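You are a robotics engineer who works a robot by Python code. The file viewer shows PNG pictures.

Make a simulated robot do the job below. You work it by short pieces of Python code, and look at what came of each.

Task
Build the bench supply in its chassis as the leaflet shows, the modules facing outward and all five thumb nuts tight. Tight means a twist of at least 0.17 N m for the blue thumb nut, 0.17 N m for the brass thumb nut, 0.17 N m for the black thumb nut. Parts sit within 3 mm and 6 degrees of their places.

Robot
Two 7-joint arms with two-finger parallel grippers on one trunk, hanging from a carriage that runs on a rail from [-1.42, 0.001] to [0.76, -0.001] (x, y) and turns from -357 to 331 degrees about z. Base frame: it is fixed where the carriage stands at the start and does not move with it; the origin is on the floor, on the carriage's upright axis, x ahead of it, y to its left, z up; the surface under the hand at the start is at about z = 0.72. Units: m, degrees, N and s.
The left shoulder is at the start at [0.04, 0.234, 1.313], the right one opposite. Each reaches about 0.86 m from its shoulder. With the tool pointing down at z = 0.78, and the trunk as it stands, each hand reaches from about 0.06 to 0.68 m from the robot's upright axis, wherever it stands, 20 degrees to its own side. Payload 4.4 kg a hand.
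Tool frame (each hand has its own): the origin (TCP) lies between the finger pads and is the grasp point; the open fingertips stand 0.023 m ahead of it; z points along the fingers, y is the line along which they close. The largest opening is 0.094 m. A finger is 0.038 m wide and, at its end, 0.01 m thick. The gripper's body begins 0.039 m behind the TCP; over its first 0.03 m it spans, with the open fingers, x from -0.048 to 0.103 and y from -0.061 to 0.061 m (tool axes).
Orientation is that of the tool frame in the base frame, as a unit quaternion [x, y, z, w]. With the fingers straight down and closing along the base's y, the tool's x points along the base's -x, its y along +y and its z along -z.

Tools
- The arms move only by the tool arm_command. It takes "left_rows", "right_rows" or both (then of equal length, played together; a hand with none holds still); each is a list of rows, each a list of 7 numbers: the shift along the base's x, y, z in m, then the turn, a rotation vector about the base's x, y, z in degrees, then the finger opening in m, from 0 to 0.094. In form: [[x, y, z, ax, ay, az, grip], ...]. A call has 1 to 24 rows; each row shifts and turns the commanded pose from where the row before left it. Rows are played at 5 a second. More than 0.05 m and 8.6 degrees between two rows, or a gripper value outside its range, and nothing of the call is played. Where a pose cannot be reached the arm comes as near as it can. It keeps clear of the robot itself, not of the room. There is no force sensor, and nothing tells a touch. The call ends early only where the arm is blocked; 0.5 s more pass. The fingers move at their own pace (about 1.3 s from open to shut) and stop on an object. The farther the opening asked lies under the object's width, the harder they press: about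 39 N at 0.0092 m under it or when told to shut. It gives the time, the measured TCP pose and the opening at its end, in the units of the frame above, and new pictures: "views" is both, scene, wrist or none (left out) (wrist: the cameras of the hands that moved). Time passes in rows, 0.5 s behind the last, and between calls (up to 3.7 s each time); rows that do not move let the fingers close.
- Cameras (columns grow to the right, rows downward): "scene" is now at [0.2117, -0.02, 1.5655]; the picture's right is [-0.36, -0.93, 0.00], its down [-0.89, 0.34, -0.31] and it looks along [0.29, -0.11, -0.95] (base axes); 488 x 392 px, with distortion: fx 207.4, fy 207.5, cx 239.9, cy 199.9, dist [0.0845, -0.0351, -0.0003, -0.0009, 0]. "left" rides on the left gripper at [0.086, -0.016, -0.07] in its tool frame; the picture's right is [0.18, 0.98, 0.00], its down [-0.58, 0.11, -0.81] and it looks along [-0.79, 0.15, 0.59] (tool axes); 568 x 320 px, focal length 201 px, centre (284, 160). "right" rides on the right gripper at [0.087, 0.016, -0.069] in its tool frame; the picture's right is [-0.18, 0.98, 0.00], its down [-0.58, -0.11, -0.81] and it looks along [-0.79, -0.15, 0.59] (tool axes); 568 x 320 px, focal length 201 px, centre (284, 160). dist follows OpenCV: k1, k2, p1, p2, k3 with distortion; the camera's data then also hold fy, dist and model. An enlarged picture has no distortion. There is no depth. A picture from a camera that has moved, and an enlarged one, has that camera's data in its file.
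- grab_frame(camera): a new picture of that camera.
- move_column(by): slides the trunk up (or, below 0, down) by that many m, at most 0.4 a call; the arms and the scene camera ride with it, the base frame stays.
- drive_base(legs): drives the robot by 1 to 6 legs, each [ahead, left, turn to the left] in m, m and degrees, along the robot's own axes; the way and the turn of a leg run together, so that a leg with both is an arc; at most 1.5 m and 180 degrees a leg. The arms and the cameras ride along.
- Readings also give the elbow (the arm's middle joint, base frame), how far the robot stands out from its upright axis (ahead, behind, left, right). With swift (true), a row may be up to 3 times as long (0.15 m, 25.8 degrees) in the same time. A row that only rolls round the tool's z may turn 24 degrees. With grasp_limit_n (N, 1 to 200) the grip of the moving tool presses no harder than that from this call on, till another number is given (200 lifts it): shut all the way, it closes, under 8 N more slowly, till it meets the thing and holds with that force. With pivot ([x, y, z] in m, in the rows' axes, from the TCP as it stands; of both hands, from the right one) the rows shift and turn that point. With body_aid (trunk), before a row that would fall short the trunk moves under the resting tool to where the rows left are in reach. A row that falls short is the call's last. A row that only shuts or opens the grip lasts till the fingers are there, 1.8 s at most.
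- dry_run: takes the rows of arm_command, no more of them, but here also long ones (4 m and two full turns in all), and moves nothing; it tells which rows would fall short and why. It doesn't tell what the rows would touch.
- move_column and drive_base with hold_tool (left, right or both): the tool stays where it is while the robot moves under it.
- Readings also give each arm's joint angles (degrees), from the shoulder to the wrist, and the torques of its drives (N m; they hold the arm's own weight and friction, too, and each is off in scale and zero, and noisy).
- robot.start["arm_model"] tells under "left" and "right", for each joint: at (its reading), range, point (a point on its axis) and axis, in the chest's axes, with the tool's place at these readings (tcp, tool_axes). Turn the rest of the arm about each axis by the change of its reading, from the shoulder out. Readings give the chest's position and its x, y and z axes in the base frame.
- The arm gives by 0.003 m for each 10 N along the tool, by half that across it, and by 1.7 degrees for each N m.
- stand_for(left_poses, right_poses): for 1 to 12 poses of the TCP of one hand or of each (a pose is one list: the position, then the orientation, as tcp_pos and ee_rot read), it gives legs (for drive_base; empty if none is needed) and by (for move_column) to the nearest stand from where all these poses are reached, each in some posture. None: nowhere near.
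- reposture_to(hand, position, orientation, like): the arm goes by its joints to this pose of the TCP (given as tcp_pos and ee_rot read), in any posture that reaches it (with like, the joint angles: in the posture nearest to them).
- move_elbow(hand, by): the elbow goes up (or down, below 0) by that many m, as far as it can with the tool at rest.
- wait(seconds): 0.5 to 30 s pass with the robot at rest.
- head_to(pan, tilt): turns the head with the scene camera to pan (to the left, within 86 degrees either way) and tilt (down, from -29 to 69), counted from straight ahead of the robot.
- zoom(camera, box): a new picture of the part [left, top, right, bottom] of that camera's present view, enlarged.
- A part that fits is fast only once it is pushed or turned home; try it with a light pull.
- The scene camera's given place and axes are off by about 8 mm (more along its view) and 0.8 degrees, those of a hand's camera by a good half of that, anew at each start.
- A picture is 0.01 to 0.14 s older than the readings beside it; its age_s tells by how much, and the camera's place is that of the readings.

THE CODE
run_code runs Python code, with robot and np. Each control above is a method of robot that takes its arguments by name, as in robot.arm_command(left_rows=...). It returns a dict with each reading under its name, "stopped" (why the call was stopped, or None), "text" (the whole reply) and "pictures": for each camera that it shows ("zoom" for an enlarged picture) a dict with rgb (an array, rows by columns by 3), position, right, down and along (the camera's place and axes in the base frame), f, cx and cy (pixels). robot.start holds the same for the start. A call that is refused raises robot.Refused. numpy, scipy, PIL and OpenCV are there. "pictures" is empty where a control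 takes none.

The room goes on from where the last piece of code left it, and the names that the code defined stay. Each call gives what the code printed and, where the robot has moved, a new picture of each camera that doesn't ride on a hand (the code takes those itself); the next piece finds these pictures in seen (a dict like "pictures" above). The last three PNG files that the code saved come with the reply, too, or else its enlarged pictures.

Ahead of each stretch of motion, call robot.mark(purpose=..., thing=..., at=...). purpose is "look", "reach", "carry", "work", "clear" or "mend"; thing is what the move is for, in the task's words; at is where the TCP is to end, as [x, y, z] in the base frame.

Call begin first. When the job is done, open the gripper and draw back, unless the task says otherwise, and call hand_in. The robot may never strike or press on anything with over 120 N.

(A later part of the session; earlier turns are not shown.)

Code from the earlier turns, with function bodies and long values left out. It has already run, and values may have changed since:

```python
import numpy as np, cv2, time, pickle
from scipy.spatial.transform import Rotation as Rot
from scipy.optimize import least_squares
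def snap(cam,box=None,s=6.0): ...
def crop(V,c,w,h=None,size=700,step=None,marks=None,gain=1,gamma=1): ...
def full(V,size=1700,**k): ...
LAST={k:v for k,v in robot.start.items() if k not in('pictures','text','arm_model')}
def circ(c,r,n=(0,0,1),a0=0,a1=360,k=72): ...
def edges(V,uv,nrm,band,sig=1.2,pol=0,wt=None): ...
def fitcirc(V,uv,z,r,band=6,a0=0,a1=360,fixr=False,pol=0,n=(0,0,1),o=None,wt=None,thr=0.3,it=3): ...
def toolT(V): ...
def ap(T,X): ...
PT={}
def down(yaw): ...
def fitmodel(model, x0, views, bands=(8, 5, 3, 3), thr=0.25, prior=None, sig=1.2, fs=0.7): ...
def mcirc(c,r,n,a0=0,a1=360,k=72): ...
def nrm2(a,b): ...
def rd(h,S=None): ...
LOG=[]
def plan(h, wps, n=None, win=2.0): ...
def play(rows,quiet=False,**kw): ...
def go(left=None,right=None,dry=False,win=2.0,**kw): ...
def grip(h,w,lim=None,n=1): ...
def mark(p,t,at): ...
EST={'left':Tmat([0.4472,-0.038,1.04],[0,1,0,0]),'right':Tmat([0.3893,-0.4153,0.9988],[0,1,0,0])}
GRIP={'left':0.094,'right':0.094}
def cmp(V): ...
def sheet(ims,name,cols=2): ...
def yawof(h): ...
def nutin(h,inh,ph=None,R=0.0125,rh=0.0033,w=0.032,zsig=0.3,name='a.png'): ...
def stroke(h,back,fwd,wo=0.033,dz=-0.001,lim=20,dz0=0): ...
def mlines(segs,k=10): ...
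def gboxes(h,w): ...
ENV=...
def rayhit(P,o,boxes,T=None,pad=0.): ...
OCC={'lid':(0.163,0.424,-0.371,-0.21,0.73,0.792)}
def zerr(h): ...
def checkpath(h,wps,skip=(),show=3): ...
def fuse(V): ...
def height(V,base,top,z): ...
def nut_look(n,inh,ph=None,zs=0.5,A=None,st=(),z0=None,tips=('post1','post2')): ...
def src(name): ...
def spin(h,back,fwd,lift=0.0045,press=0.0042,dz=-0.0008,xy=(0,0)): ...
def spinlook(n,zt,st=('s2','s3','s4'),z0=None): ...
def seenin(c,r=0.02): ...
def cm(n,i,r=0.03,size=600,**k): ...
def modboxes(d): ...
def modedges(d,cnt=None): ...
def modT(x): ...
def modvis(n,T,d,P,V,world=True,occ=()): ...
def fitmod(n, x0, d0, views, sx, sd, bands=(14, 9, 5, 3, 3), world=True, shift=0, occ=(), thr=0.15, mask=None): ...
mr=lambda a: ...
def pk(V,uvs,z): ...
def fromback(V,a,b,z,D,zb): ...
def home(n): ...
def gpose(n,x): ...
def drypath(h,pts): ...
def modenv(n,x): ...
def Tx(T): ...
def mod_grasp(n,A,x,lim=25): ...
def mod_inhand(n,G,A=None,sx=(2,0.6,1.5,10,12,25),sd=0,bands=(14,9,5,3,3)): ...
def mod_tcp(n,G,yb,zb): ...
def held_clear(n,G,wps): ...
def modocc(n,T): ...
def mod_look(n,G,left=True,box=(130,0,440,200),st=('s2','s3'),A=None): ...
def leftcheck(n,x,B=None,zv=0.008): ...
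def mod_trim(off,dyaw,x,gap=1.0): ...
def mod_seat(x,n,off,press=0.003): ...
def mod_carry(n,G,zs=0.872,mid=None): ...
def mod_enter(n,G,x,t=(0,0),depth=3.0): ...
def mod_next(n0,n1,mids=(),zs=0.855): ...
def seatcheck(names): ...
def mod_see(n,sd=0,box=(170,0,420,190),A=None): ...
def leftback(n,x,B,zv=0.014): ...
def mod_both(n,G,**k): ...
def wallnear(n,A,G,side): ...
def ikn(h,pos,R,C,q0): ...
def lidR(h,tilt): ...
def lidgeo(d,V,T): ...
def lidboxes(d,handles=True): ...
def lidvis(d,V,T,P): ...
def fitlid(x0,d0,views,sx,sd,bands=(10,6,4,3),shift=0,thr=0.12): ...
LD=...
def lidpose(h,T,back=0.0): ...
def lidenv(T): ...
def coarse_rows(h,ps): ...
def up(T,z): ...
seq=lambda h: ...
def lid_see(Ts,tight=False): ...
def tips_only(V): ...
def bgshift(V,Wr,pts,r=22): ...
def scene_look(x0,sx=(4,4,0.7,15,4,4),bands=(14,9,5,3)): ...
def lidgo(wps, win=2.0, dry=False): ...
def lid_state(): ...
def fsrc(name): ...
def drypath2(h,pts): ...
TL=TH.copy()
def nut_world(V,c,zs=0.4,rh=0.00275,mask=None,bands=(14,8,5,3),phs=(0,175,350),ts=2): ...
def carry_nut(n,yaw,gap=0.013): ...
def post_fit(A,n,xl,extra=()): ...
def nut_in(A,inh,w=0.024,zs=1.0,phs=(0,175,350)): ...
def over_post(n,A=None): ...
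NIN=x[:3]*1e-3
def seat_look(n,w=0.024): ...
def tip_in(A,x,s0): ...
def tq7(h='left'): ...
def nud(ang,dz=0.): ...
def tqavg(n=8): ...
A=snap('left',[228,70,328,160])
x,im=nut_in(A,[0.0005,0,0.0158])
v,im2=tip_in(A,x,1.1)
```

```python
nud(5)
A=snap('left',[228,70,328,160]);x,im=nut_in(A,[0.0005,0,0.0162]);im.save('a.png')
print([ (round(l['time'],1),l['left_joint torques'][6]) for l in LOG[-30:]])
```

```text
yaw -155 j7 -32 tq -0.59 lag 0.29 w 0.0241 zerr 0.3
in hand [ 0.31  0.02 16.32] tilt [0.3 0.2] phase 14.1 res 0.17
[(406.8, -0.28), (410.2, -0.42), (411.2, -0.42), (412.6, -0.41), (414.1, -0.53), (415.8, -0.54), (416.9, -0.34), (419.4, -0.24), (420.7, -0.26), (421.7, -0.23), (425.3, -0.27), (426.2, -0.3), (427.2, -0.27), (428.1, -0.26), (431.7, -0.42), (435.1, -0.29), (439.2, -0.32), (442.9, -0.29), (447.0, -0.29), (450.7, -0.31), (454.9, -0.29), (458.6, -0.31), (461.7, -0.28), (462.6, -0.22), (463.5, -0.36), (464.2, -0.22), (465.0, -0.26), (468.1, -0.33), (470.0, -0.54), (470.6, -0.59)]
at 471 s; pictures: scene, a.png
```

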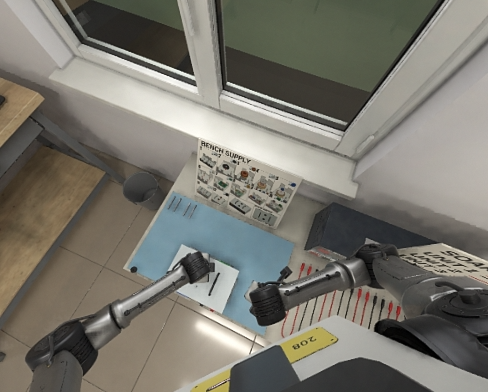

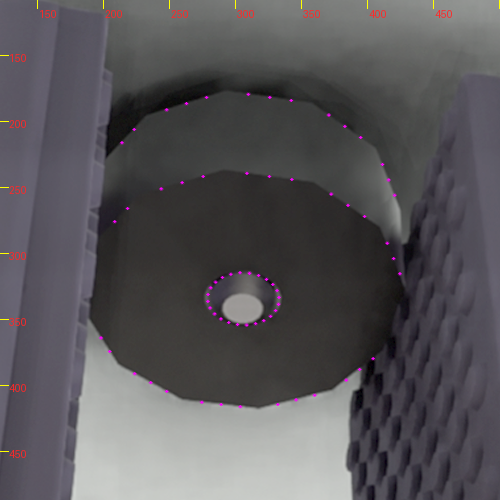

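```python
ENV['bn2']=np.vstack([circ(np.array([*PT['post2'][:2],z]),r,[0,0,1],k=24) for z in(0.804,0.8085,0.8128) for r in(0.004,0.008,0.0125)])
OCC['bn2']=(0.3066,0.3316,-0.1284,-0.1034,0.7998,0.8128)
cB=np.array([0.5950,0.0063,0.7448+0.016]);p=EST['left'][:3,3].copy()
g0=GRIP['left'];GRIP['left']=0.034
W=[(p+[0,0,0.025],None,0.034,0.5),(p+[0.025,0.012,0.055],down(-145),0.034,0.8),([0.48,-0.045,0.875],down(-103),0.034,0.8),(cB+[-0.005,-0.002,0.07],down(-76),0.034,0.8),(cB+[0,0,0.035],down(-74),0.034,0.5)]
c=checkpath('left',W);GRIP['left']=g0
if c>2.5:
    mark('clear','black thumb nut',list(map(float,p+[0,0,0.025])))
    play({'left':[[0,0,0,0,0,0,0.034]]},quiet=True);print('torque after letting go',tq7())
    mark('reach','black thumb nut',list(map(float,cB)))
    go(left=W)
    A=snap('left',[40,0,528,200]);fuse(A);cmp(A)
    x1,i1=nut_world(A,PT['bkB'],zs=0.1);sheet([i1,full(A,1000)],'a.png')
    S=snap('scene',[100,170,330,345]);full(S,1400).save('b.png')
```

```text
rows 15 clearance [(2.7, 'bn2', 'tip+1', 0), (8.3, 'lid', 'tip+1', 0), (12.8, 'post2', 'tip+1', 0)]
torque after letting go -0.27
t=474.7 stopped: None
  left [0.598  0.0068 0.7966] d(mm) [3.  0.5 0.8] d(deg) [ 0.1 -0.1 -0.1] w 0.0337 q [ 19.  48. -60.  77.  51. -55.   1.] tq [9.64, 10.74, 4.94, 3.95, 0.02, -0.3, -0.26] elb [0.51 0.25 1.16]
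view 248 left [0.5966 0.0065 0.7964] -EST mm [1.6 0.2 0.6] deg [-0.01  0.01 -0.02]
nut [593.72   6.87 745.84] hole [594.01   6.2  744.78] phase 1.0 res 0.18
at 475 s; pictures: scene, a.png, b.png
```

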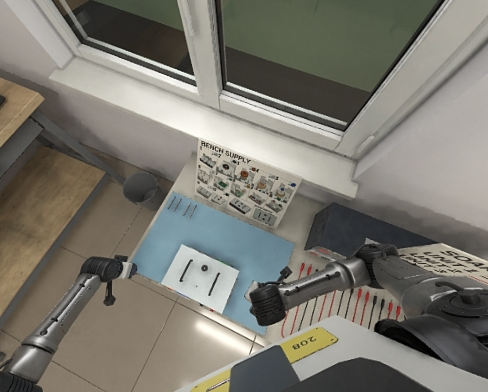

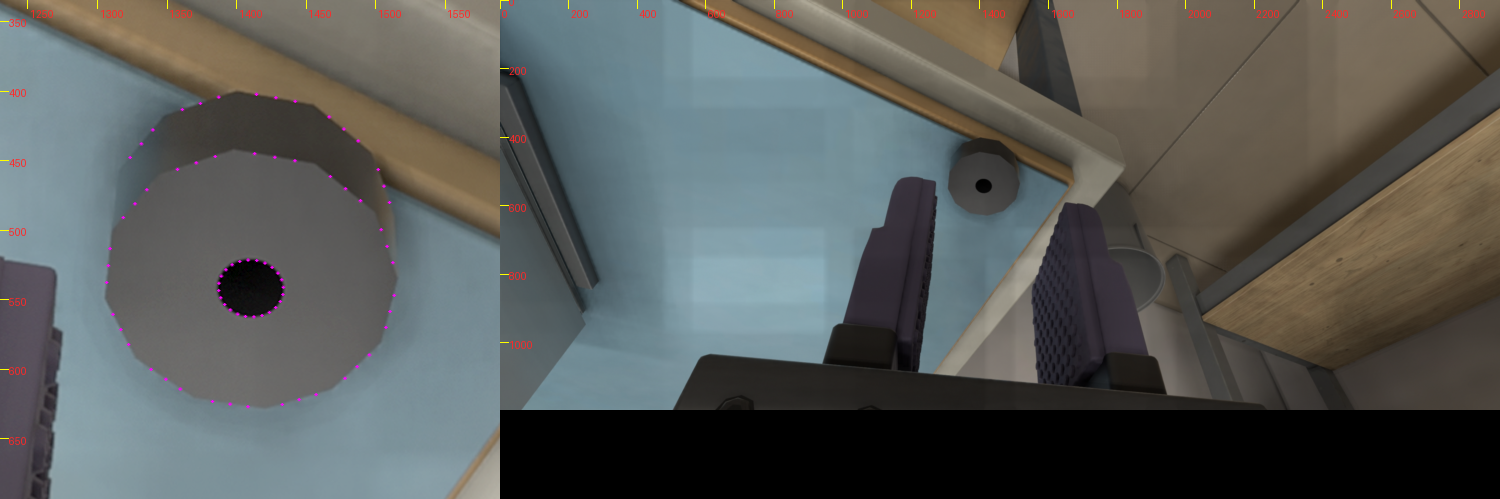

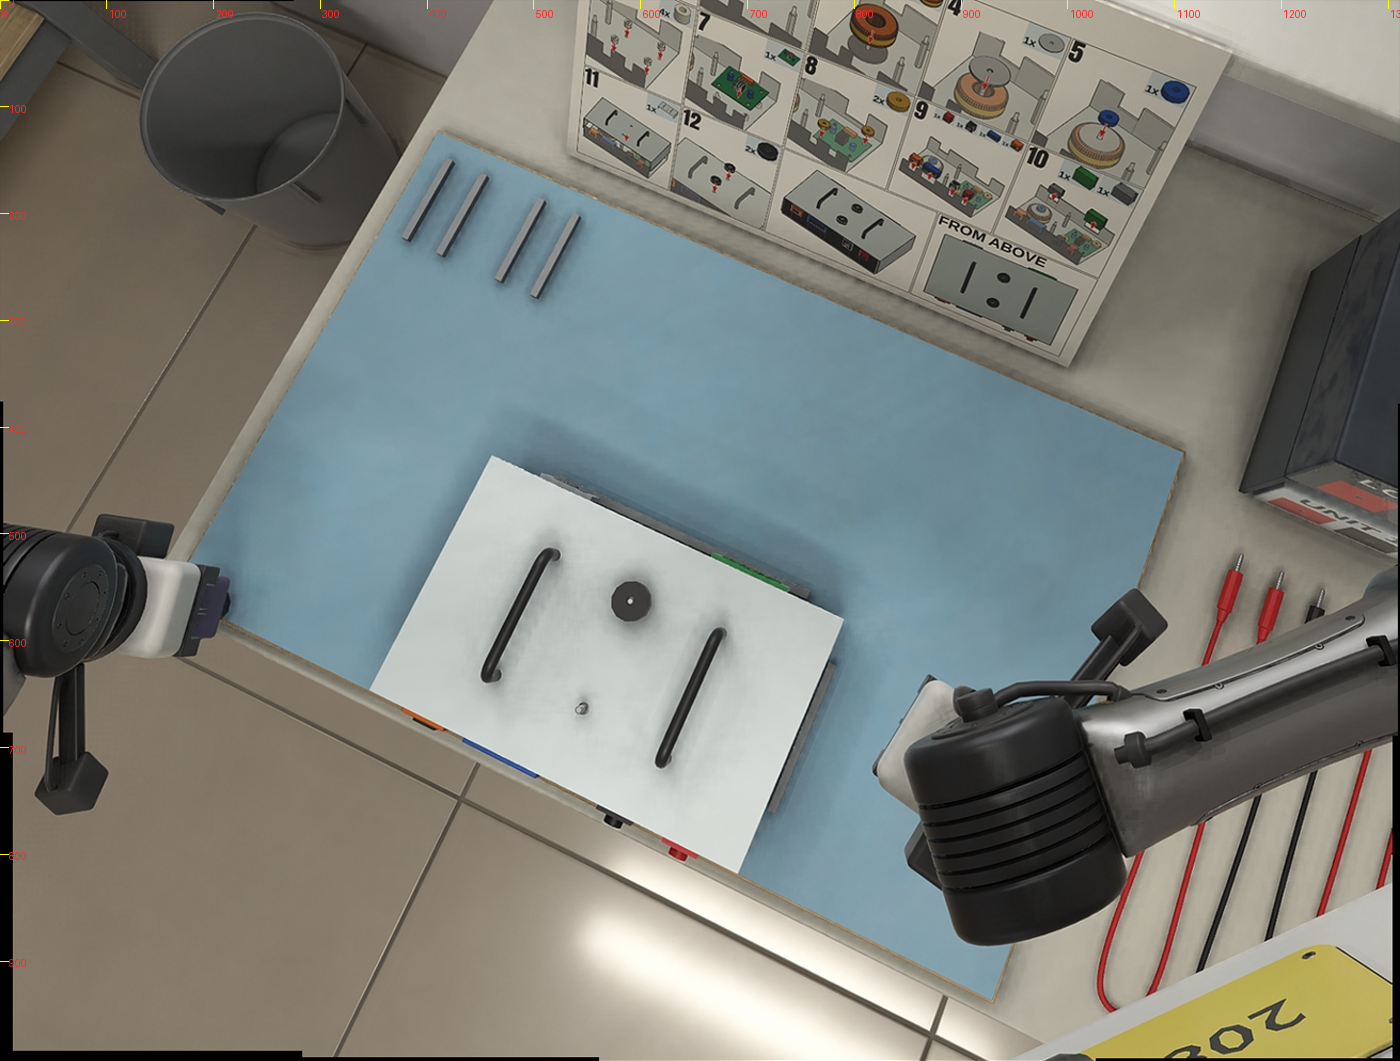

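```python
p=EST['left'][:3,3].copy();tg=p+[-0.0023,0,-0.0352]
mark('reach','black thumb nut',list(map(float,tg)))
go(left=[([tg[0],tg[1],tg[2]+0.02],None,0.034,0.5),(tg,None,0.034,0.3)],win=1.0)
x,U,im=nutin('left',[0,0,0.0158],rh=0.00275,w=0.034,zsig=1.5)
if abs(x[0]-0.4)<1.6 and abs(x[1])<1.8:
    grip('left',0.0,lim=20)
    x,U,im2=nutin('left',[x[0]*1e-3,0,x[2]*1e-3],rh=0.00275,w=0.024,zsig=1.5);NIN=x[:3]*1e-3;sheet([im,im2],'a.png')
else: im.save('a.png')
```

```text
t=475.9 stopped: None
  left [0.5944 0.0051 0.7609] d(mm) [ 1.7 -1.2  0.3] d(deg) [ 0.1 -0.1 -0.1] w 0.0337 q [ 19.  43. -61.  69.  50. -51.  -2.] tq [9.63, 9.31, 3.54, 3.36, 0.14, -0.3, -0.2] elb [0.5  0.22 1.14]
in hand [ 1.52  1.04 15.7 ] phase 15.0 res 0.17
t=477.1 stopped: None
  left [0.5946 0.0049 0.7614] d(mm) [ 1.9 -1.4  0.8] d(deg) [ 0.2 -0.1 -0.1] w 0.0232 q [ 19.  43. -61.  69.  50. -51.  -2.] tq [9.59, 9.34, 3.94, 3.61, 0.15, -0.21, -0.35] elb [0.5  0.22 1.14]
in hand [ 2.05  0.01 15.9 ] phase 13.5 res 0.21
at 477 s; pictures: scene, a.png
```

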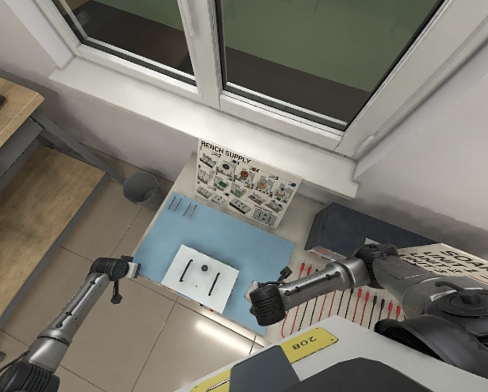

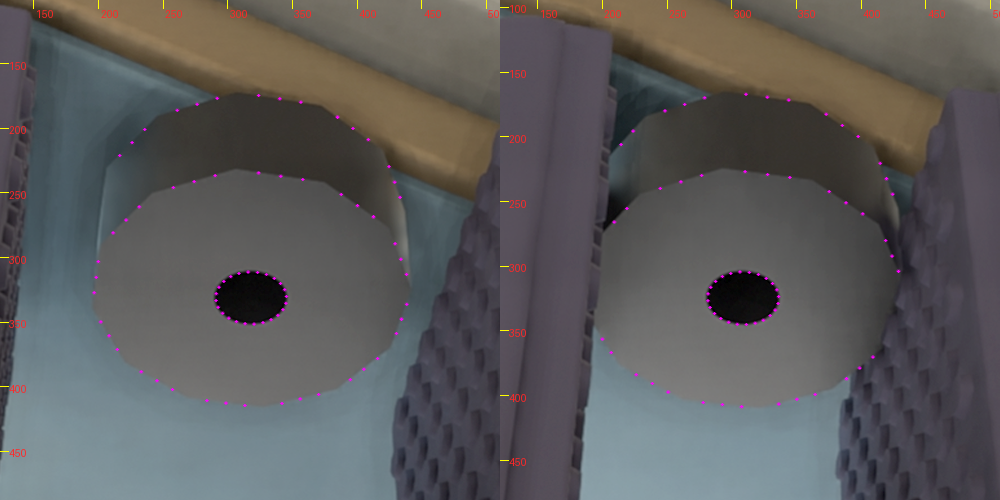

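```python
ENV.pop('bkB',None)
p=EST['left'][:3,3].copy();R=down(45);tg=PT['post1']+[0,0,0.013]-R@(NIN+[0,0,0.013])+[-0.0005,0.0008,0]
W=[(p+[0,0,0.03],None,None,0.5),([0.54,-0.004,0.85],down(-45),None,0.8),([0.385,tg[1]+0.01,0.885],down(15),None,0.8),(tg+[0.003,0,0.018],R,None,0.7),(tg,None,None,0.3)]
c=checkpath('left',W);o=plan('left',W);print(np.round([[*q[0]] for q in o],3)[6:])
mark('carry','black thumb nut',[0.3192,-0.0459,0.831])
if c>3:
    go(left=W)
    A,x,cb,tg=over_post('post1')
```

```text
rows 20 clearance [(8.5, 'mat', 'tip-1', 0), (20.0, 'post1', 'tip-1', 19), (20.9, 'hL', 'tip-1', 16)]
[[ 0.537 -0.005  0.848]
 [ 0.518 -0.008  0.855]
 [ 0.497 -0.012  0.86 ]
 [ 0.476 -0.016  0.864]
 [ 0.455 -0.02   0.869]
 [ 0.435 -0.024  0.874]
 [ 0.414 -0.028  0.878]
 [ 0.394 -0.032  0.882]
 [ 0.377 -0.035  0.883]
 [ 0.362 -0.037  0.881]
 [ 0.347 -0.04   0.878]
 [ 0.333 -0.042  0.875]
 [ 0.324 -0.043  0.868]
 [ 0.321 -0.044  0.859]
 [ 0.32  -0.044  0.856]]
t=481.6 stopped: None
  left [ 0.3225 -0.0459  0.8562] d(mm) [ 2.3 -2.2  0.4] d(deg) [-0.   0.1 -0.6] w 0.0231 q [-12.  27. -41. 113.  11. -86. 136.] tq [-0.44, 2.33, 0.75, 7.88, 0.19, -0.32, -0.29] elb [0.32 0.28 1.07]
view 252 left [ 0.3213 -0.0445  0.8568] -EST mm [ 1.1 -0.9  1. ] deg [-0.06  0.08 -0.17]
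in hand [ 1.66  0.06 16.41] tilt [0.  0.1] phase 13.5 res 0.21
lid pos [319.86 -77.28 797.79] yaw -0.47 tilt [-0.45 -0.71] dims [258.37 159.94  59.6    1.96  35.05   3.35  60.02  29.61   3.8   32.  ] n [47] med 0.32 shift 
post1 in hole [-0.17  0.09 -0.  ] res 0.37 n 10
foot [ 0.32   -0.0457  0.8274] tip [ 0.3198 -0.0421  0.8116] off mm [ -0.18   3.62 -15.74]
at 482 s; pictures: scene, a.png, b.png
```

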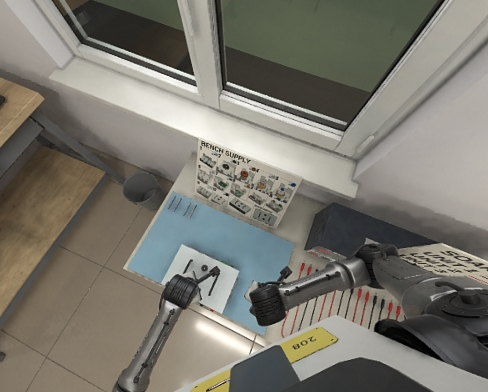

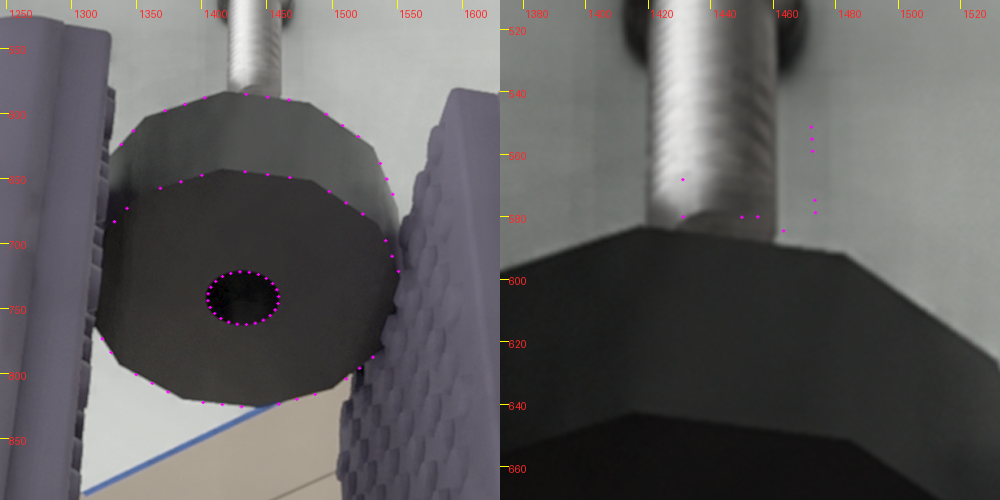

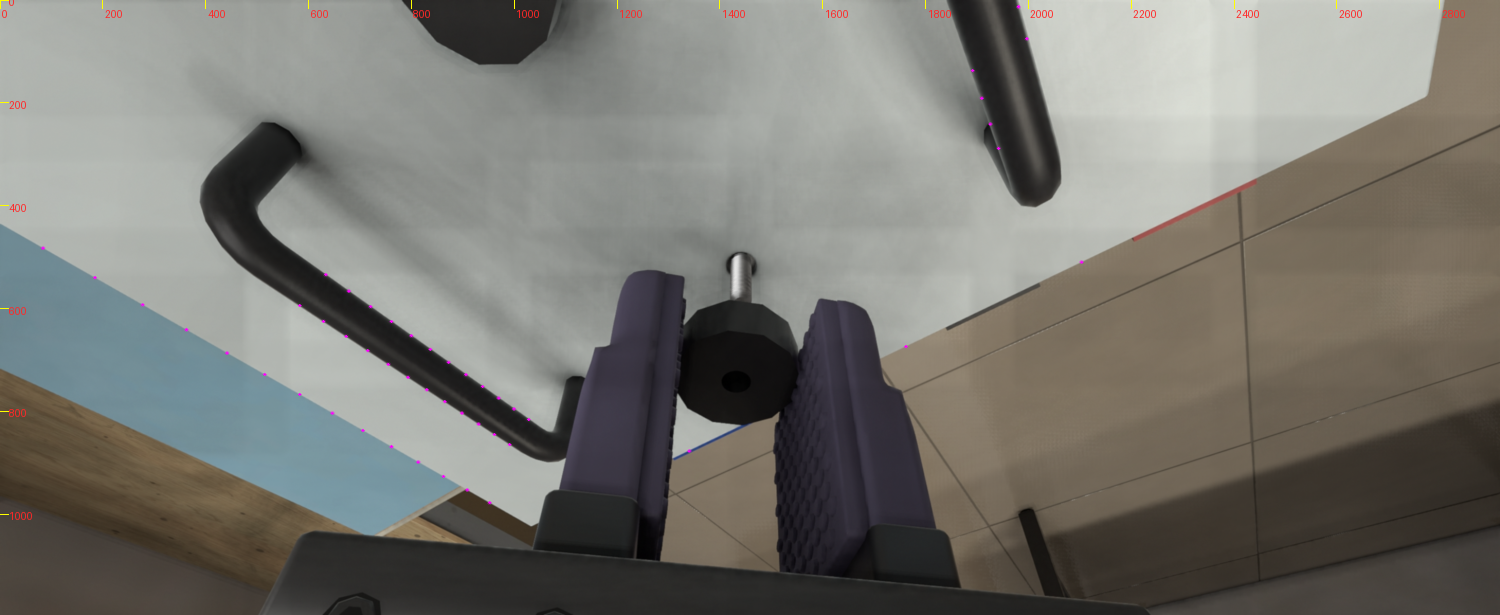

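```python
def hole_fit(A,n,x,show='a.png'):
    Tt=toolT(A);s=1 if n=='post1' else -1;Ti=np.linalg.inv(Tt);cN=x[:3]*1e-3
    def nutfree(P,V):
        p=ap(Ti,P);o=ap(Ti,V.pose()[0]);ok=np.ones(len(P),bool)
        for z in np.linspace(cN[2],cN[2]+0.009,4):
            q=p+(o-p)*((z-p[:,2])/(o[2]-p[:,2]))[:,None];ok&=np.linalg.norm((q-cN)[:,:2],axis=1)>0.0129
        return ok
    def m(v,V):
        T=modT(v);Q,Tn=lidgeo(LD,V,T);c=ap(T,[0,s*0.035,0])+[v[6]*1e-3,v[7]*1e-3,0];up=T[:3,2];o=V.pose()[0];e=o-c;e-=up*(e@up);D=np.linalg.norm(e);e/=D;f=np.cross(up,e);r=0.0025;P=[Q];Tn=[Tn]
        for sg in(1,-1):P.append(c+r*(e*r/D+sg*f)+np.linspace(0.004,0.0125,10)[:,None]*up);Tn.append(np.tile(up,(10,1)))
        p,t=mcirc(ap(T,[0,s*0.035,0]),LD[5]*1e-3,up,k=40);P.append(p);Tn.append(t);P=np.vstack(P)
        return P,np.vstack(Tn),len(Q),c
    v=np.r_[Tx(TL),0,0];F=fitcirc(A,A.proj(m(v,A)[3]),TL[2,3],LD[5]*1e-3,band=12,pol=1,it=4,fixr=True);v[:2]+=(F['c']-m(v,A)[3])[:2]*1e3;v0=v.copy()
    P,Tn,nq,c=m(v,A);K=np.ones(len(P),bool);K[:nq]=lidvis(LD,A,modT(v),P[:nq]);K&=nutfree(P,A);q=A.proj(P);K&=(q[:,1]>8)&(q[:,1]<A.im.shape[0]-8)
    K[nq+20:]&=np.abs(q[nq+20:,0]-A.proj(c)[0])>23;K[:nq]&=np.linalg.norm(P[:nq]-c,axis=1)>0.006
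    v,res,D=fitmodel(lambda v,V:(*m(v,V)[:2],K),v,[A],bands=(9,6,4,3),thr=0.08,prior=lambda v:(v-v0)/np.array([2,2,1,4,2,2,0.4,0.4]))
    P,Tn,nq,c=m(v,A);k=D[0][3];tg=c+modT(v)[:3,2]*0.0141;cb=ap(Tt,cN+0.013*nrm2(x[3],x[4]))
    print('lid',np.round(v,2),'res',round(res,2),'n',k[:nq].sum(),k[nq:].sum(),'| off mm',np.round((tg-cb)*1e3,2),'| hole only',np.round((F['c']+[0,0,0.0141]-cb)*1e3,2))
    sheet([crop(A,A.proj(c),200,size=500,marks=[A.proj(P[k])]),full(A,1000,marks=[A.proj(P[k])])],show);return cb,tg
cb,tg=hole_fit(A,'post1',x)
```

```text
lid [320.   -77.14 797.66 -10.13  -8.82 -12.65   1.28  -0.03] res 0.32 n 51 25 | off mm [  1.47   3.65 -15.89] | hole only [ -0.49   0.96 -13.55]
at 482 s; pictures: a.png
```

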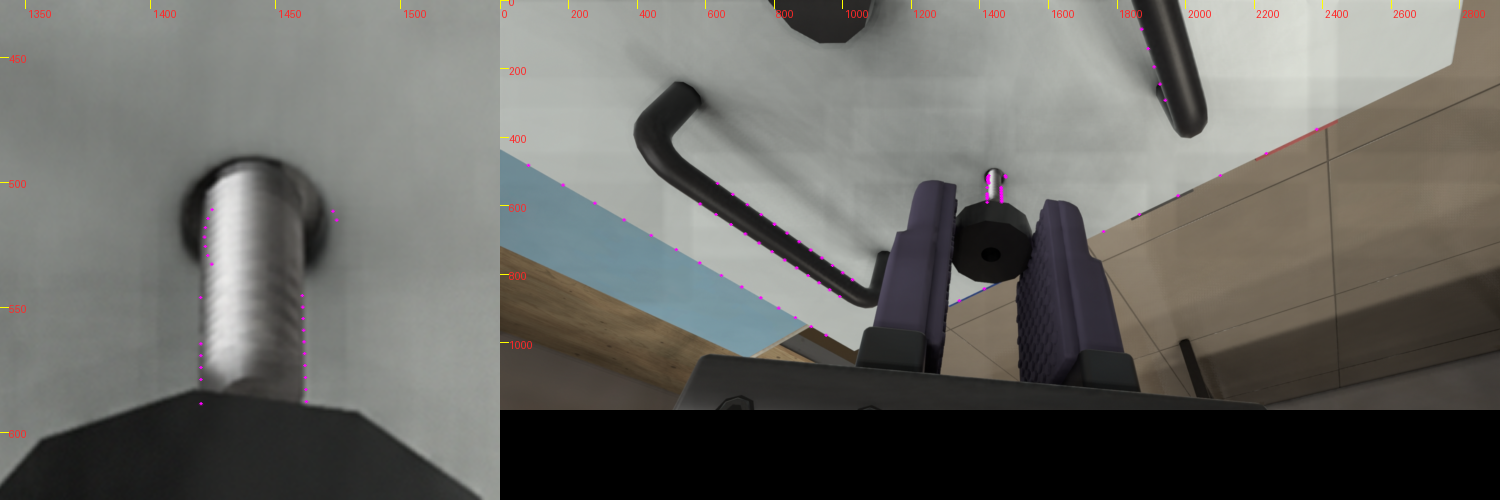

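```python
_lidvis0=lidvis
def lidvis(d,V,T,P):
    return _lidvis0(d,V,T,P)&(np.linalg.norm(P-V.pose()[0],axis=1)>0.105)
cb,tg=hole_fit(A,'post1',x)
```

```text
lid [320.   -77.14 797.66 -10.13  -8.82 -12.65   1.28  -0.03] res 0.32 n 51 25 | off mm [  1.47   3.65 -15.89] | hole only [ -0.49   0.96 -13.55]
at 482 s; pictures: a.png
```

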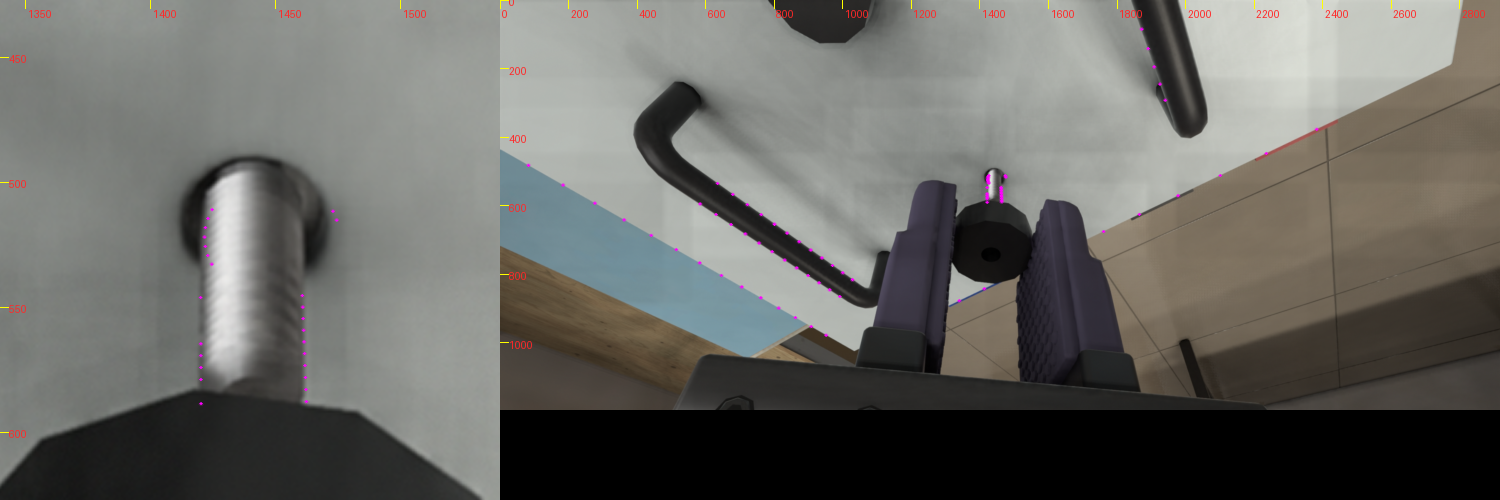

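```python
def lidvis(d,V,T,P):
    q=ap(np.linalg.inv(T),P)
    return _lidvis0(d,V,T,P)&~((q[:,1]>0.078)&(V.pose()[0][1]<0))
cb,tg=hole_fit(A,'post1',x)
T=TL;Q,_=lidgeo(LD,A,T);k=_lidvis0(LD,A,T,Q);full(A,1800,marks=[A.proj(Q[k])]).save('b.png')
```

```text
lid [319.93 -78.29 797.7    0.73  -0.83 -12.79   0.31  -0.1 ] res 0.44 n 45 24 | off mm [  0.05   2.32 -15.58] | hole only [ -0.49   0.96 -13.55]
at 482 s; pictures: a.png, b.png
```

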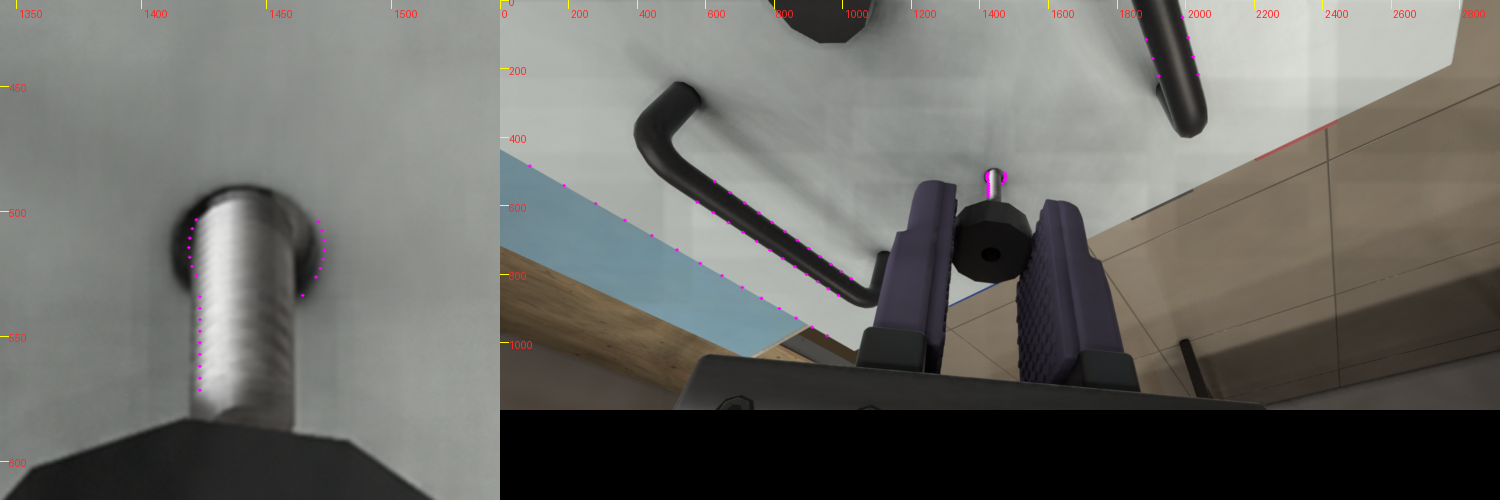

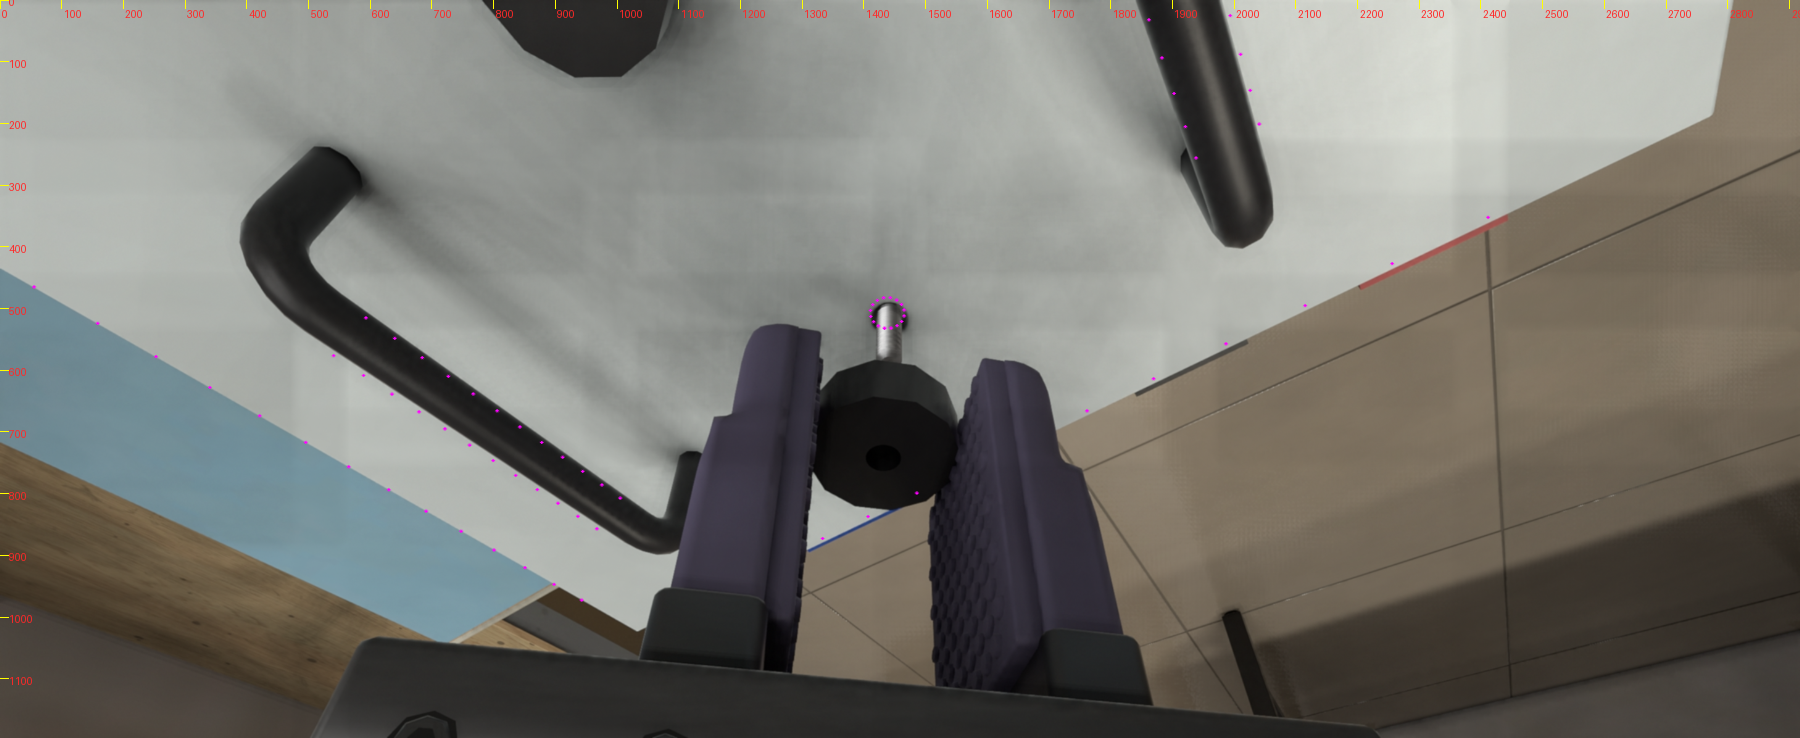

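```python
lidvis=_lidvis0
MX=[(ENV[k][:,0].min(),ENV[k][:,0].max()) for k in('m_red','m_black','m_blue','m_orange')];print(np.round(MX,3))
def lid_fit2(A,n,x,v0=None,bands=(16,10,6,4,3),show='a.png',post=True):
    Tt=toolT(A);s=1 if n=='post1' else -1;Ti=np.linalg.inv(Tt);cN=x[:3]*1e-3;L,Wd,Hs,t,hy,hr,hx,hz,rb,hl=np.array(LD)*1e-3;a,b=L/2,Wd/2
    def nutfree(P,V):
        p=ap(Ti,P);o=ap(Ti,V.pose()[0]);ok=np.ones(len(P),bool)
        for z in np.linspace(cN[2],cN[2]+0.009,4):
            q=p+(o-p)*((z-p[:,2])/(o[2]-p[:,2]))[:,None];ok&=np.linalg.norm((q-cN)[:,:2],axis=1)>0.0135
        return ok
    def geo(v,V):
        T=modT(v);o=ap(np.linalg.inv(T),V.pose()[0]);S=[]
        for q in(1,-1):S+=[([-a,q*b,0],[a,q*b,0]),([q*a,-b,0],[q*a,b,0])]
        P,Tn=mlines(S,50);G=[np.zeros(len(P))];P=[P];Tn=[Tn]
        for q in(1,-1):
            c=np.array([q*hx,0,hz]);u=o-c;u[1]=0;D=np.linalg.norm(u);u/=D;w=np.array([u[2],0,-u[0]]);k=rb/D
            for z in(1,-1):
                e=c+rb*(k*u+z*np.sqrt(1-k*k)*w);p,tt=mlines([(e-[0,0.028,0],e+[0,0.028,0])],12);P.append(p);Tn.append(tt);G.append(np.full(len(p),1))
        c=np.array([0,s*0.035,0]);p,tt=mcirc(c,hr,[0,0,1],k=40);P.append(p);Tn.append(tt);G.append(np.full(len(p),2))
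        P=ap(T,np.vstack(P));return P,np.vstack(Tn)@T[:3,:3].T,np.concatenate(G),ap(T,c)
    v=Tx(TL) if v0 is None else np.array(v0);vp=Tx(TL)
    P,Tn,G,c=geo(v,A);K=_lidvis0(LD,A,modT(v),P)|(G==2);K&=nutfree(P,A);q=A.proj(P)
    front=(G==0)&(P[:,1]>-0.003)
    for lo,hi in MX:K&=~(front&(P[:,0]>lo-0.006)&(P[:,0]<hi+0.006))
    K&=~((G==2)&(np.abs(q[:,0]-A.proj(c)[0])<24)&(q[:,1]>A.proj(c)[1]))
    for bd in bands:
        P,Tn,G,c=geo(v,A);q=A.proj(P);t=A.proj(P+1e-4*Tn)-q;N=np.stack([t[:,1],-t[:,0]],1);N/=np.linalg.norm(N,axis=1,keepdims=True)+1e-12
        e,m=edges(A,np.clip(q,-50,5000),N,bd,sig=1.2);k=K&(m>0.3)&((G<2)|(bd<5));fs=max(0.7,bd/5)
        def f(u):
            r=((A.proj(geo(u,A)[0][k])-e[k])*N[k]).sum(1);return np.r_[np.sign(r)*fs*np.sqrt(np.log1p((r/fs)**2)),(u-vp)/np.array([2,2,2,6,6,6])]
        so=least_squares(f,v);v=so.x
    P,Tn,G,c=geo(v,A);r=((A.proj(P)-e)*N).sum(1);tg=c+modT(v)[:3,2]*0.0141;cb=ap(Tt,cN+0.013*nrm2(x[3],x[4]))
    print('lid',np.round(v,2),'res by group',[(int((k&(G==g)).sum()),round(float(np.median(np.abs(r[k&(G==g)]))),2)) for g in range(3) if (k&(G==g)).any()],'| off mm',np.round((tg-cb)*1e3,2))
    sheet([crop(A,A.proj(c),200,size=500,marks=[A.proj(P[k])]),full(A,1400,marks=[A.proj(P[k])])],show);return v,cb,tg
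v,cb,tg=lid_fit2(A,'post1',x)
```

```text
[[0.217 0.241]
 [0.262 0.286]
 [0.328 0.38 ]
 [0.394 0.424]]
lid [319.89 -77.93 797.77  -0.95  -2.28 -12.47] res by group [(53, 0.07), (29, 0.56), (20, 1.02)] | off mm [ -0.24   2.8  -15.56]
at 482 s; pictures: a.png
```

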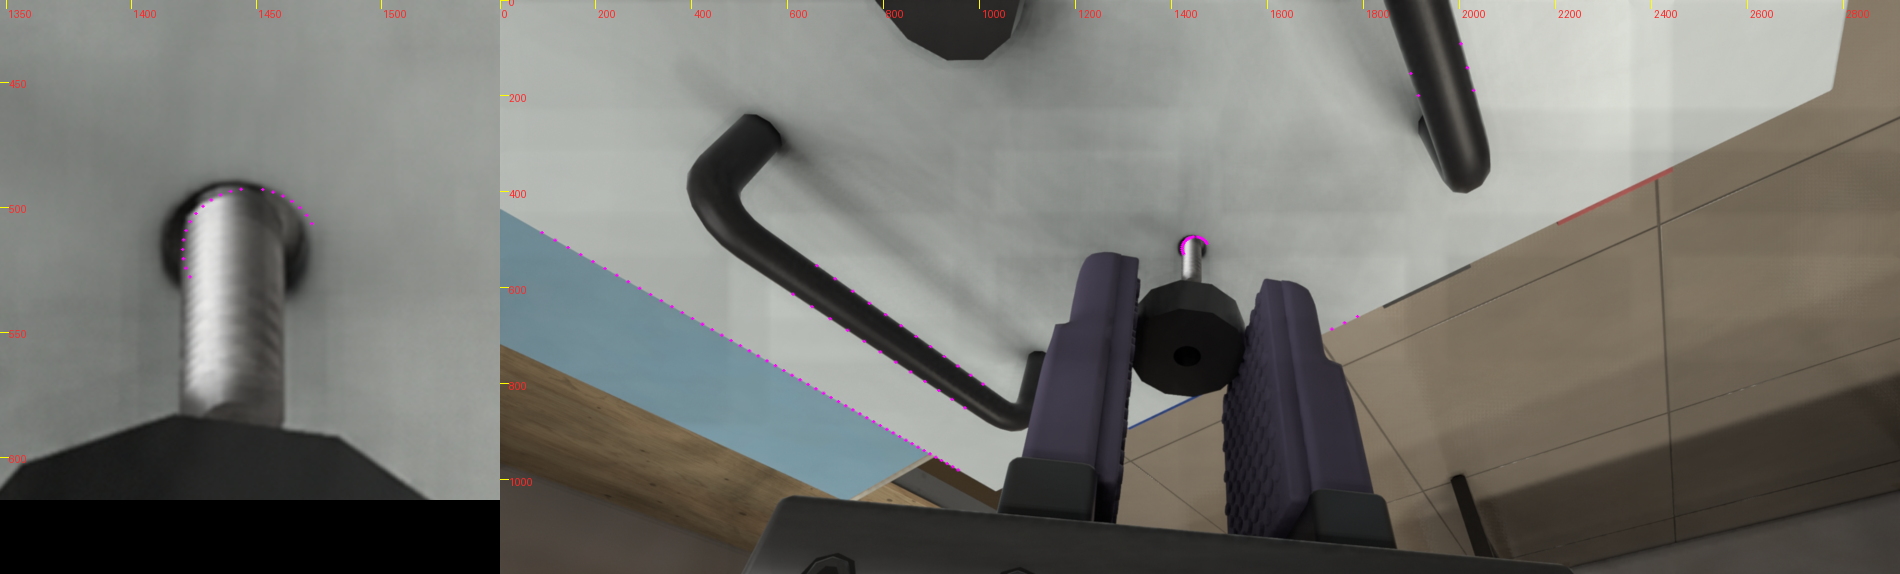

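```python
a,b=LD[0]*5e-4,LD[1]*5e-4
pts={'c-':[-a,b,0],'c+':[a,b,0],'hole':[0,0.035,0],'nut2':[0,-0.035,0.013]}
ims=[]
for k,p in pts.items():
    q0=A.proj(ap(TL,p));q1=A.proj(ap(modT(v),p));print(k,np.round(q0,1),np.round(q1,1))
    if k=='nut2':
        ims.append(crop(A,[930,100],400,size=500,marks=[A.proj(circ(ap(modT(v),p),0.0125,[0,0,1],k=60))]))
    else: ims.append(crop(A,q1,160,size=500,marks=[np.array([q0,q1])]))
sheet(ims,'a.png',2)
print(A.p0,A.dp,A.im.shape)
```

```text
c- [2786.5  170.1] [2749.1  187.2]
c+ [1025.9 1019.8] [1036.2 1025.2]
hole [1437.   506.4] [1447.5  517.1]
nut2 [904.2 -80.5] [941.5 -43.6]
[ 0.2711 -0.1162  0.9281] [ 0.0003 -0.0007 -0.0017  0.001  -0.0014  0.003 ] (1196, 2917, 3)
at 482 s; pictures: a.png
```

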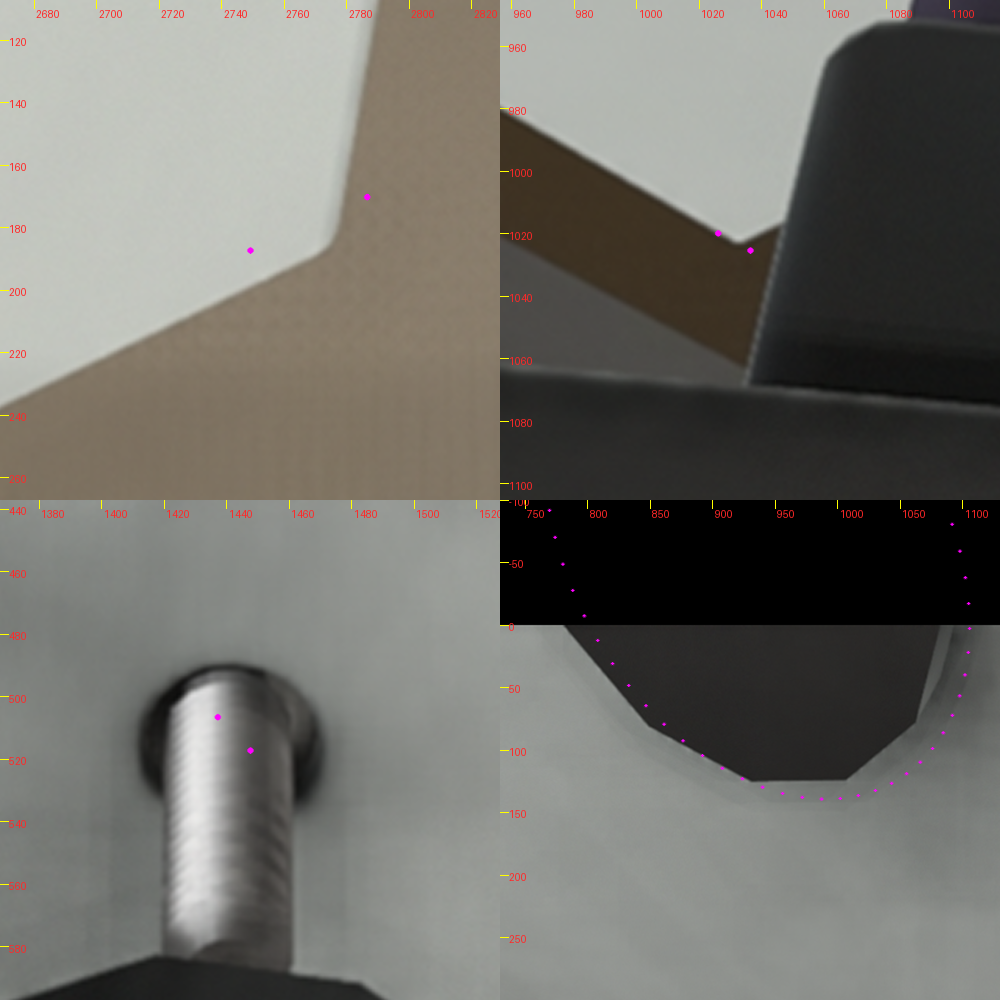

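```python
obs=[([-a,b,0],(2776.5,186.0),1.0),([a,b,0],(1032.5,1023.3),0.7),([0,0.035,0],(1441.5,515.5),0.6)]
vx=np.array([(850,80),(931,124),(1007,123),(1062,78)],float)
P,Tn=mlines([([a,-0.07,0],[a,0.07,0])],20);q=A.proj(ap(modT(v),P));t=A.proj(ap(modT(v),P+1e-4*Tn))-q;N=np.stack([t[:,1],-t[:,0]],1);N/=np.linalg.norm(N,axis=1,keepdims=True);e,m=edges(A,q,N,4);k=(m>0.3)&(q[:,0]>20)&(q[:,0]<950)
vp=Tx(TL)
def f(u):
    T=modT(u);r=[(A.proj(ap(T,p))-uv)/s for p,uv,s in obs]
    r.append(((A.proj(ap(T,P))-e)*N).sum(1)[k]/1.5)
    c=ap(T,[0,-0.035,0.013]);r.append((np.linalg.norm(A.onp(vx,c,T[:3,2])-c,axis=1)-0.0125)/0.0005)
    r.append((u-vp)/np.array([2,2,1.5,4,4,4]));return np.concatenate(r)
so=least_squares(f,vp);u=so.x;print(np.round(u,2),np.round(so.fun,1));C=np.linalg.inv(so.jac.T@so.jac);print(np.round(np.sqrt(np.diag(C)),2))
Tt=toolT(A);cb=ap(Tt,x[:3]*1e-3+0.013*nrm2(x[3],x[4]));tg=ap(modT(u),[0,0.035,0.0141]);print('off',np.round((tg-cb)*1e3,2))
x2=x.copy();x2[:3]=[2.0,0.05,15.95];print('with the nut as seen on the mat',np.round((tg-ap(Tt,x2[:3]*1e-3+[0,0,0.013]))*1e3,2))
```

```text
[319.83 -79.33 799.39   0.67  -0.46  -0.17] [-0.1 -1.  -1.1 -0.5  0.4  1.1  0.3  0.3  0.2  0.1  0.1  0.1  0.1  0.1  0.   0.  -0.  -0.  -0.1 -0.1 -0.1 -0.1 -0.1 -0.1 -0.1  0.  -0.  -0.2 -0.4 -0.5  0.2
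  0.8 -0.2  0.2 -0.1 -0. ]
[0.09 0.07 0.09 0.69 1.32 0.72]
off [ -0.18   1.38 -13.87]
with the nut as seen on the mat [  0.04   1.63 -14.34]
at 482 s; pictures: none, as the robot has not moved
```

```python
NIN=np.array([0.0018,0,0.0162]);U1=u.copy()
t=[0.0,0.0012];dz=-0.0128
play({'left':[[t[0]*0.6,t[1]*0.6,dz*0.4,0,0,0,0],[t[0]*0.4,t[1]*0.4,dz*0.4,0,0,0,0],[0,0,dz*0.2,0,0,0,0]]})
def lid_fit3(A,n,x,v0,bands=(22,14,8,5,3),show='a.png'):
    Tt=toolT(A);s=1 if n=='post1' else -1;Ti=np.linalg.inv(Tt);cN=x[:3]*1e-3;a,b=LD[0]*5e-4,LD[1]*5e-4;S=[]
    for q in(1,-1):S+=[([-a,q*b,0],[a,q*b,0]),([q*a,-b,0],[q*a,b,0])]
    P0,T0=mlines(S,110);p,tt=mcirc(np.array([0,s*0.035,0]),LD[5]*1e-3,[0,0,1],k=48);G=np.r_[np.zeros(len(P0)),np.ones(len(p))];P0=np.vstack([P0,p]);T0=np.vstack([T0,tt])
    v=np.array(v0);T=modT(v);P=ap(T,P0);q=A.proj(P);c=ap(T,[0,s*0.035,0])
    K=~rayhit(P,A.pose()[0],lidboxes(LD)[3:],T,pad=0.003)&(q[:,0]>10)&(q[:,1]>10)&(q[:,0]<A.im.shape[1]-10)&(q[:,1]<A.im.shape[0]-10)&((P-A.pose()[0])@A.pose()[1][:,2]>0.02)
    B=gboxes('left',A.state['left_width']);B.pop('cam');K&=~rayhit(P,A.pose()[0],list(B.values()),Tt,pad=0.002)
    pp=ap(Ti,P);o=ap(Ti,A.pose()[0])
    for z in np.linspace(cN[2],cN[2]+0.009,4):K&=np.linalg.norm((pp+(o-pp)*((z-pp[:,2])/(o[2]-pp[:,2]))[:,None]-cN)[:,:2],axis=1)>0.0130
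    front=(G==0)&(P[:,1]>-0.003)
    for lo,hi in MX:K&=~(front&(P[:,0]>lo-0.004)&(P[:,0]<hi+0.004))
    K&=~((G==1)&(np.abs(q[:,0]-A.proj(c)[0])<24)&(q[:,1]>A.proj(c)[1]))
    for bd in bands:
        T=modT(v);P=ap(T,P0);q=A.proj(P);t=A.proj(ap(T,P0+1e-4*T0))-q;N=np.stack([t[:,1],-t[:,0]],1);N/=np.linalg.norm(N,axis=1,keepdims=True)+1e-12
        e,m=edges(A,np.clip(q,-50,5000),N,bd,sig=1.2);k=K&(m>0.5)&((G<1)|(bd<5));fs=max(0.7,bd/4)
        def f(u):
            r=((A.proj(ap(modT(u),P0[k]))-e[k])*N[k]).sum(1);return np.r_[np.sign(r)*fs*np.sqrt(np.log1p((r/fs)**2)),(u-v0)/np.array([1,1,1,3,3,3])]
        v=least_squares(f,v).x
    T=modT(v);P=ap(T,P0);r=((A.proj(P)-e)*N).sum(1);c=ap(T,[0,s*0.035,0]);tg=c+T[:3,2]*0.0141;cb=ap(Tt,cN+0.013*nrm2(x[3],x[4]))
    print('lid',np.round(v,2),'res',[(int((k&(G==g)).sum()),round(float(np.median(np.abs(r[k&(G==g)]))),2)) for g in range(2) if (k&(G==g)).any()],'| tip - foot mm',np.round((tg-cb)*1e3,2),'foot over lid %.2f'%((cb-c)[2]*1e3))
    sheet([crop(A,A.proj(c),260,size=500,marks=[A.proj(P[k])]),full(A,1400,marks=[A.proj(P[k])])],show);return v,cb,tg
def look3(n,w=0.024):
    A=snap('left',[0,0,568,200]);fuse(A);cmp(A);x,im=nut_in(A,NIN,w=w);v,cb,tg=lid_fit3(A,n,x,U1);return A,x,cb,tg
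A,x,cb,tg=look3('post1')
```

```text
t=482.4 stopped: None
  left [ 0.3215 -0.0434  0.8438] d(mm) [ 1.3 -0.9  0.8] d(deg) [-0.1  0.2 -0.6] w 0.0231 q [-12.  26. -41. 111.  11. -84. 135.] tq [0.45, 1.14, 0.67, 7.86, 0.09, -0.26, -0.26] elb [0.32 0.28 1.07]
view 253 left [ 0.3211 -0.0432  0.8442] -EST mm [ 0.9 -0.7  1.2] deg [ 0.05  0.11 -0.19]
in hand [ 1.71  0.05 16.36] tilt [0.1 0. ] phase 13.6 res 0.18
lid [319.28 -79.57 800.52  -0.37  -1.05   2.43] res [(107, 0.05), (15, 0.4)] | tip - foot mm [-0.41 -0.2  -0.22] foot over lid 14.32
at 482 s; pictures: scene, a.png
```

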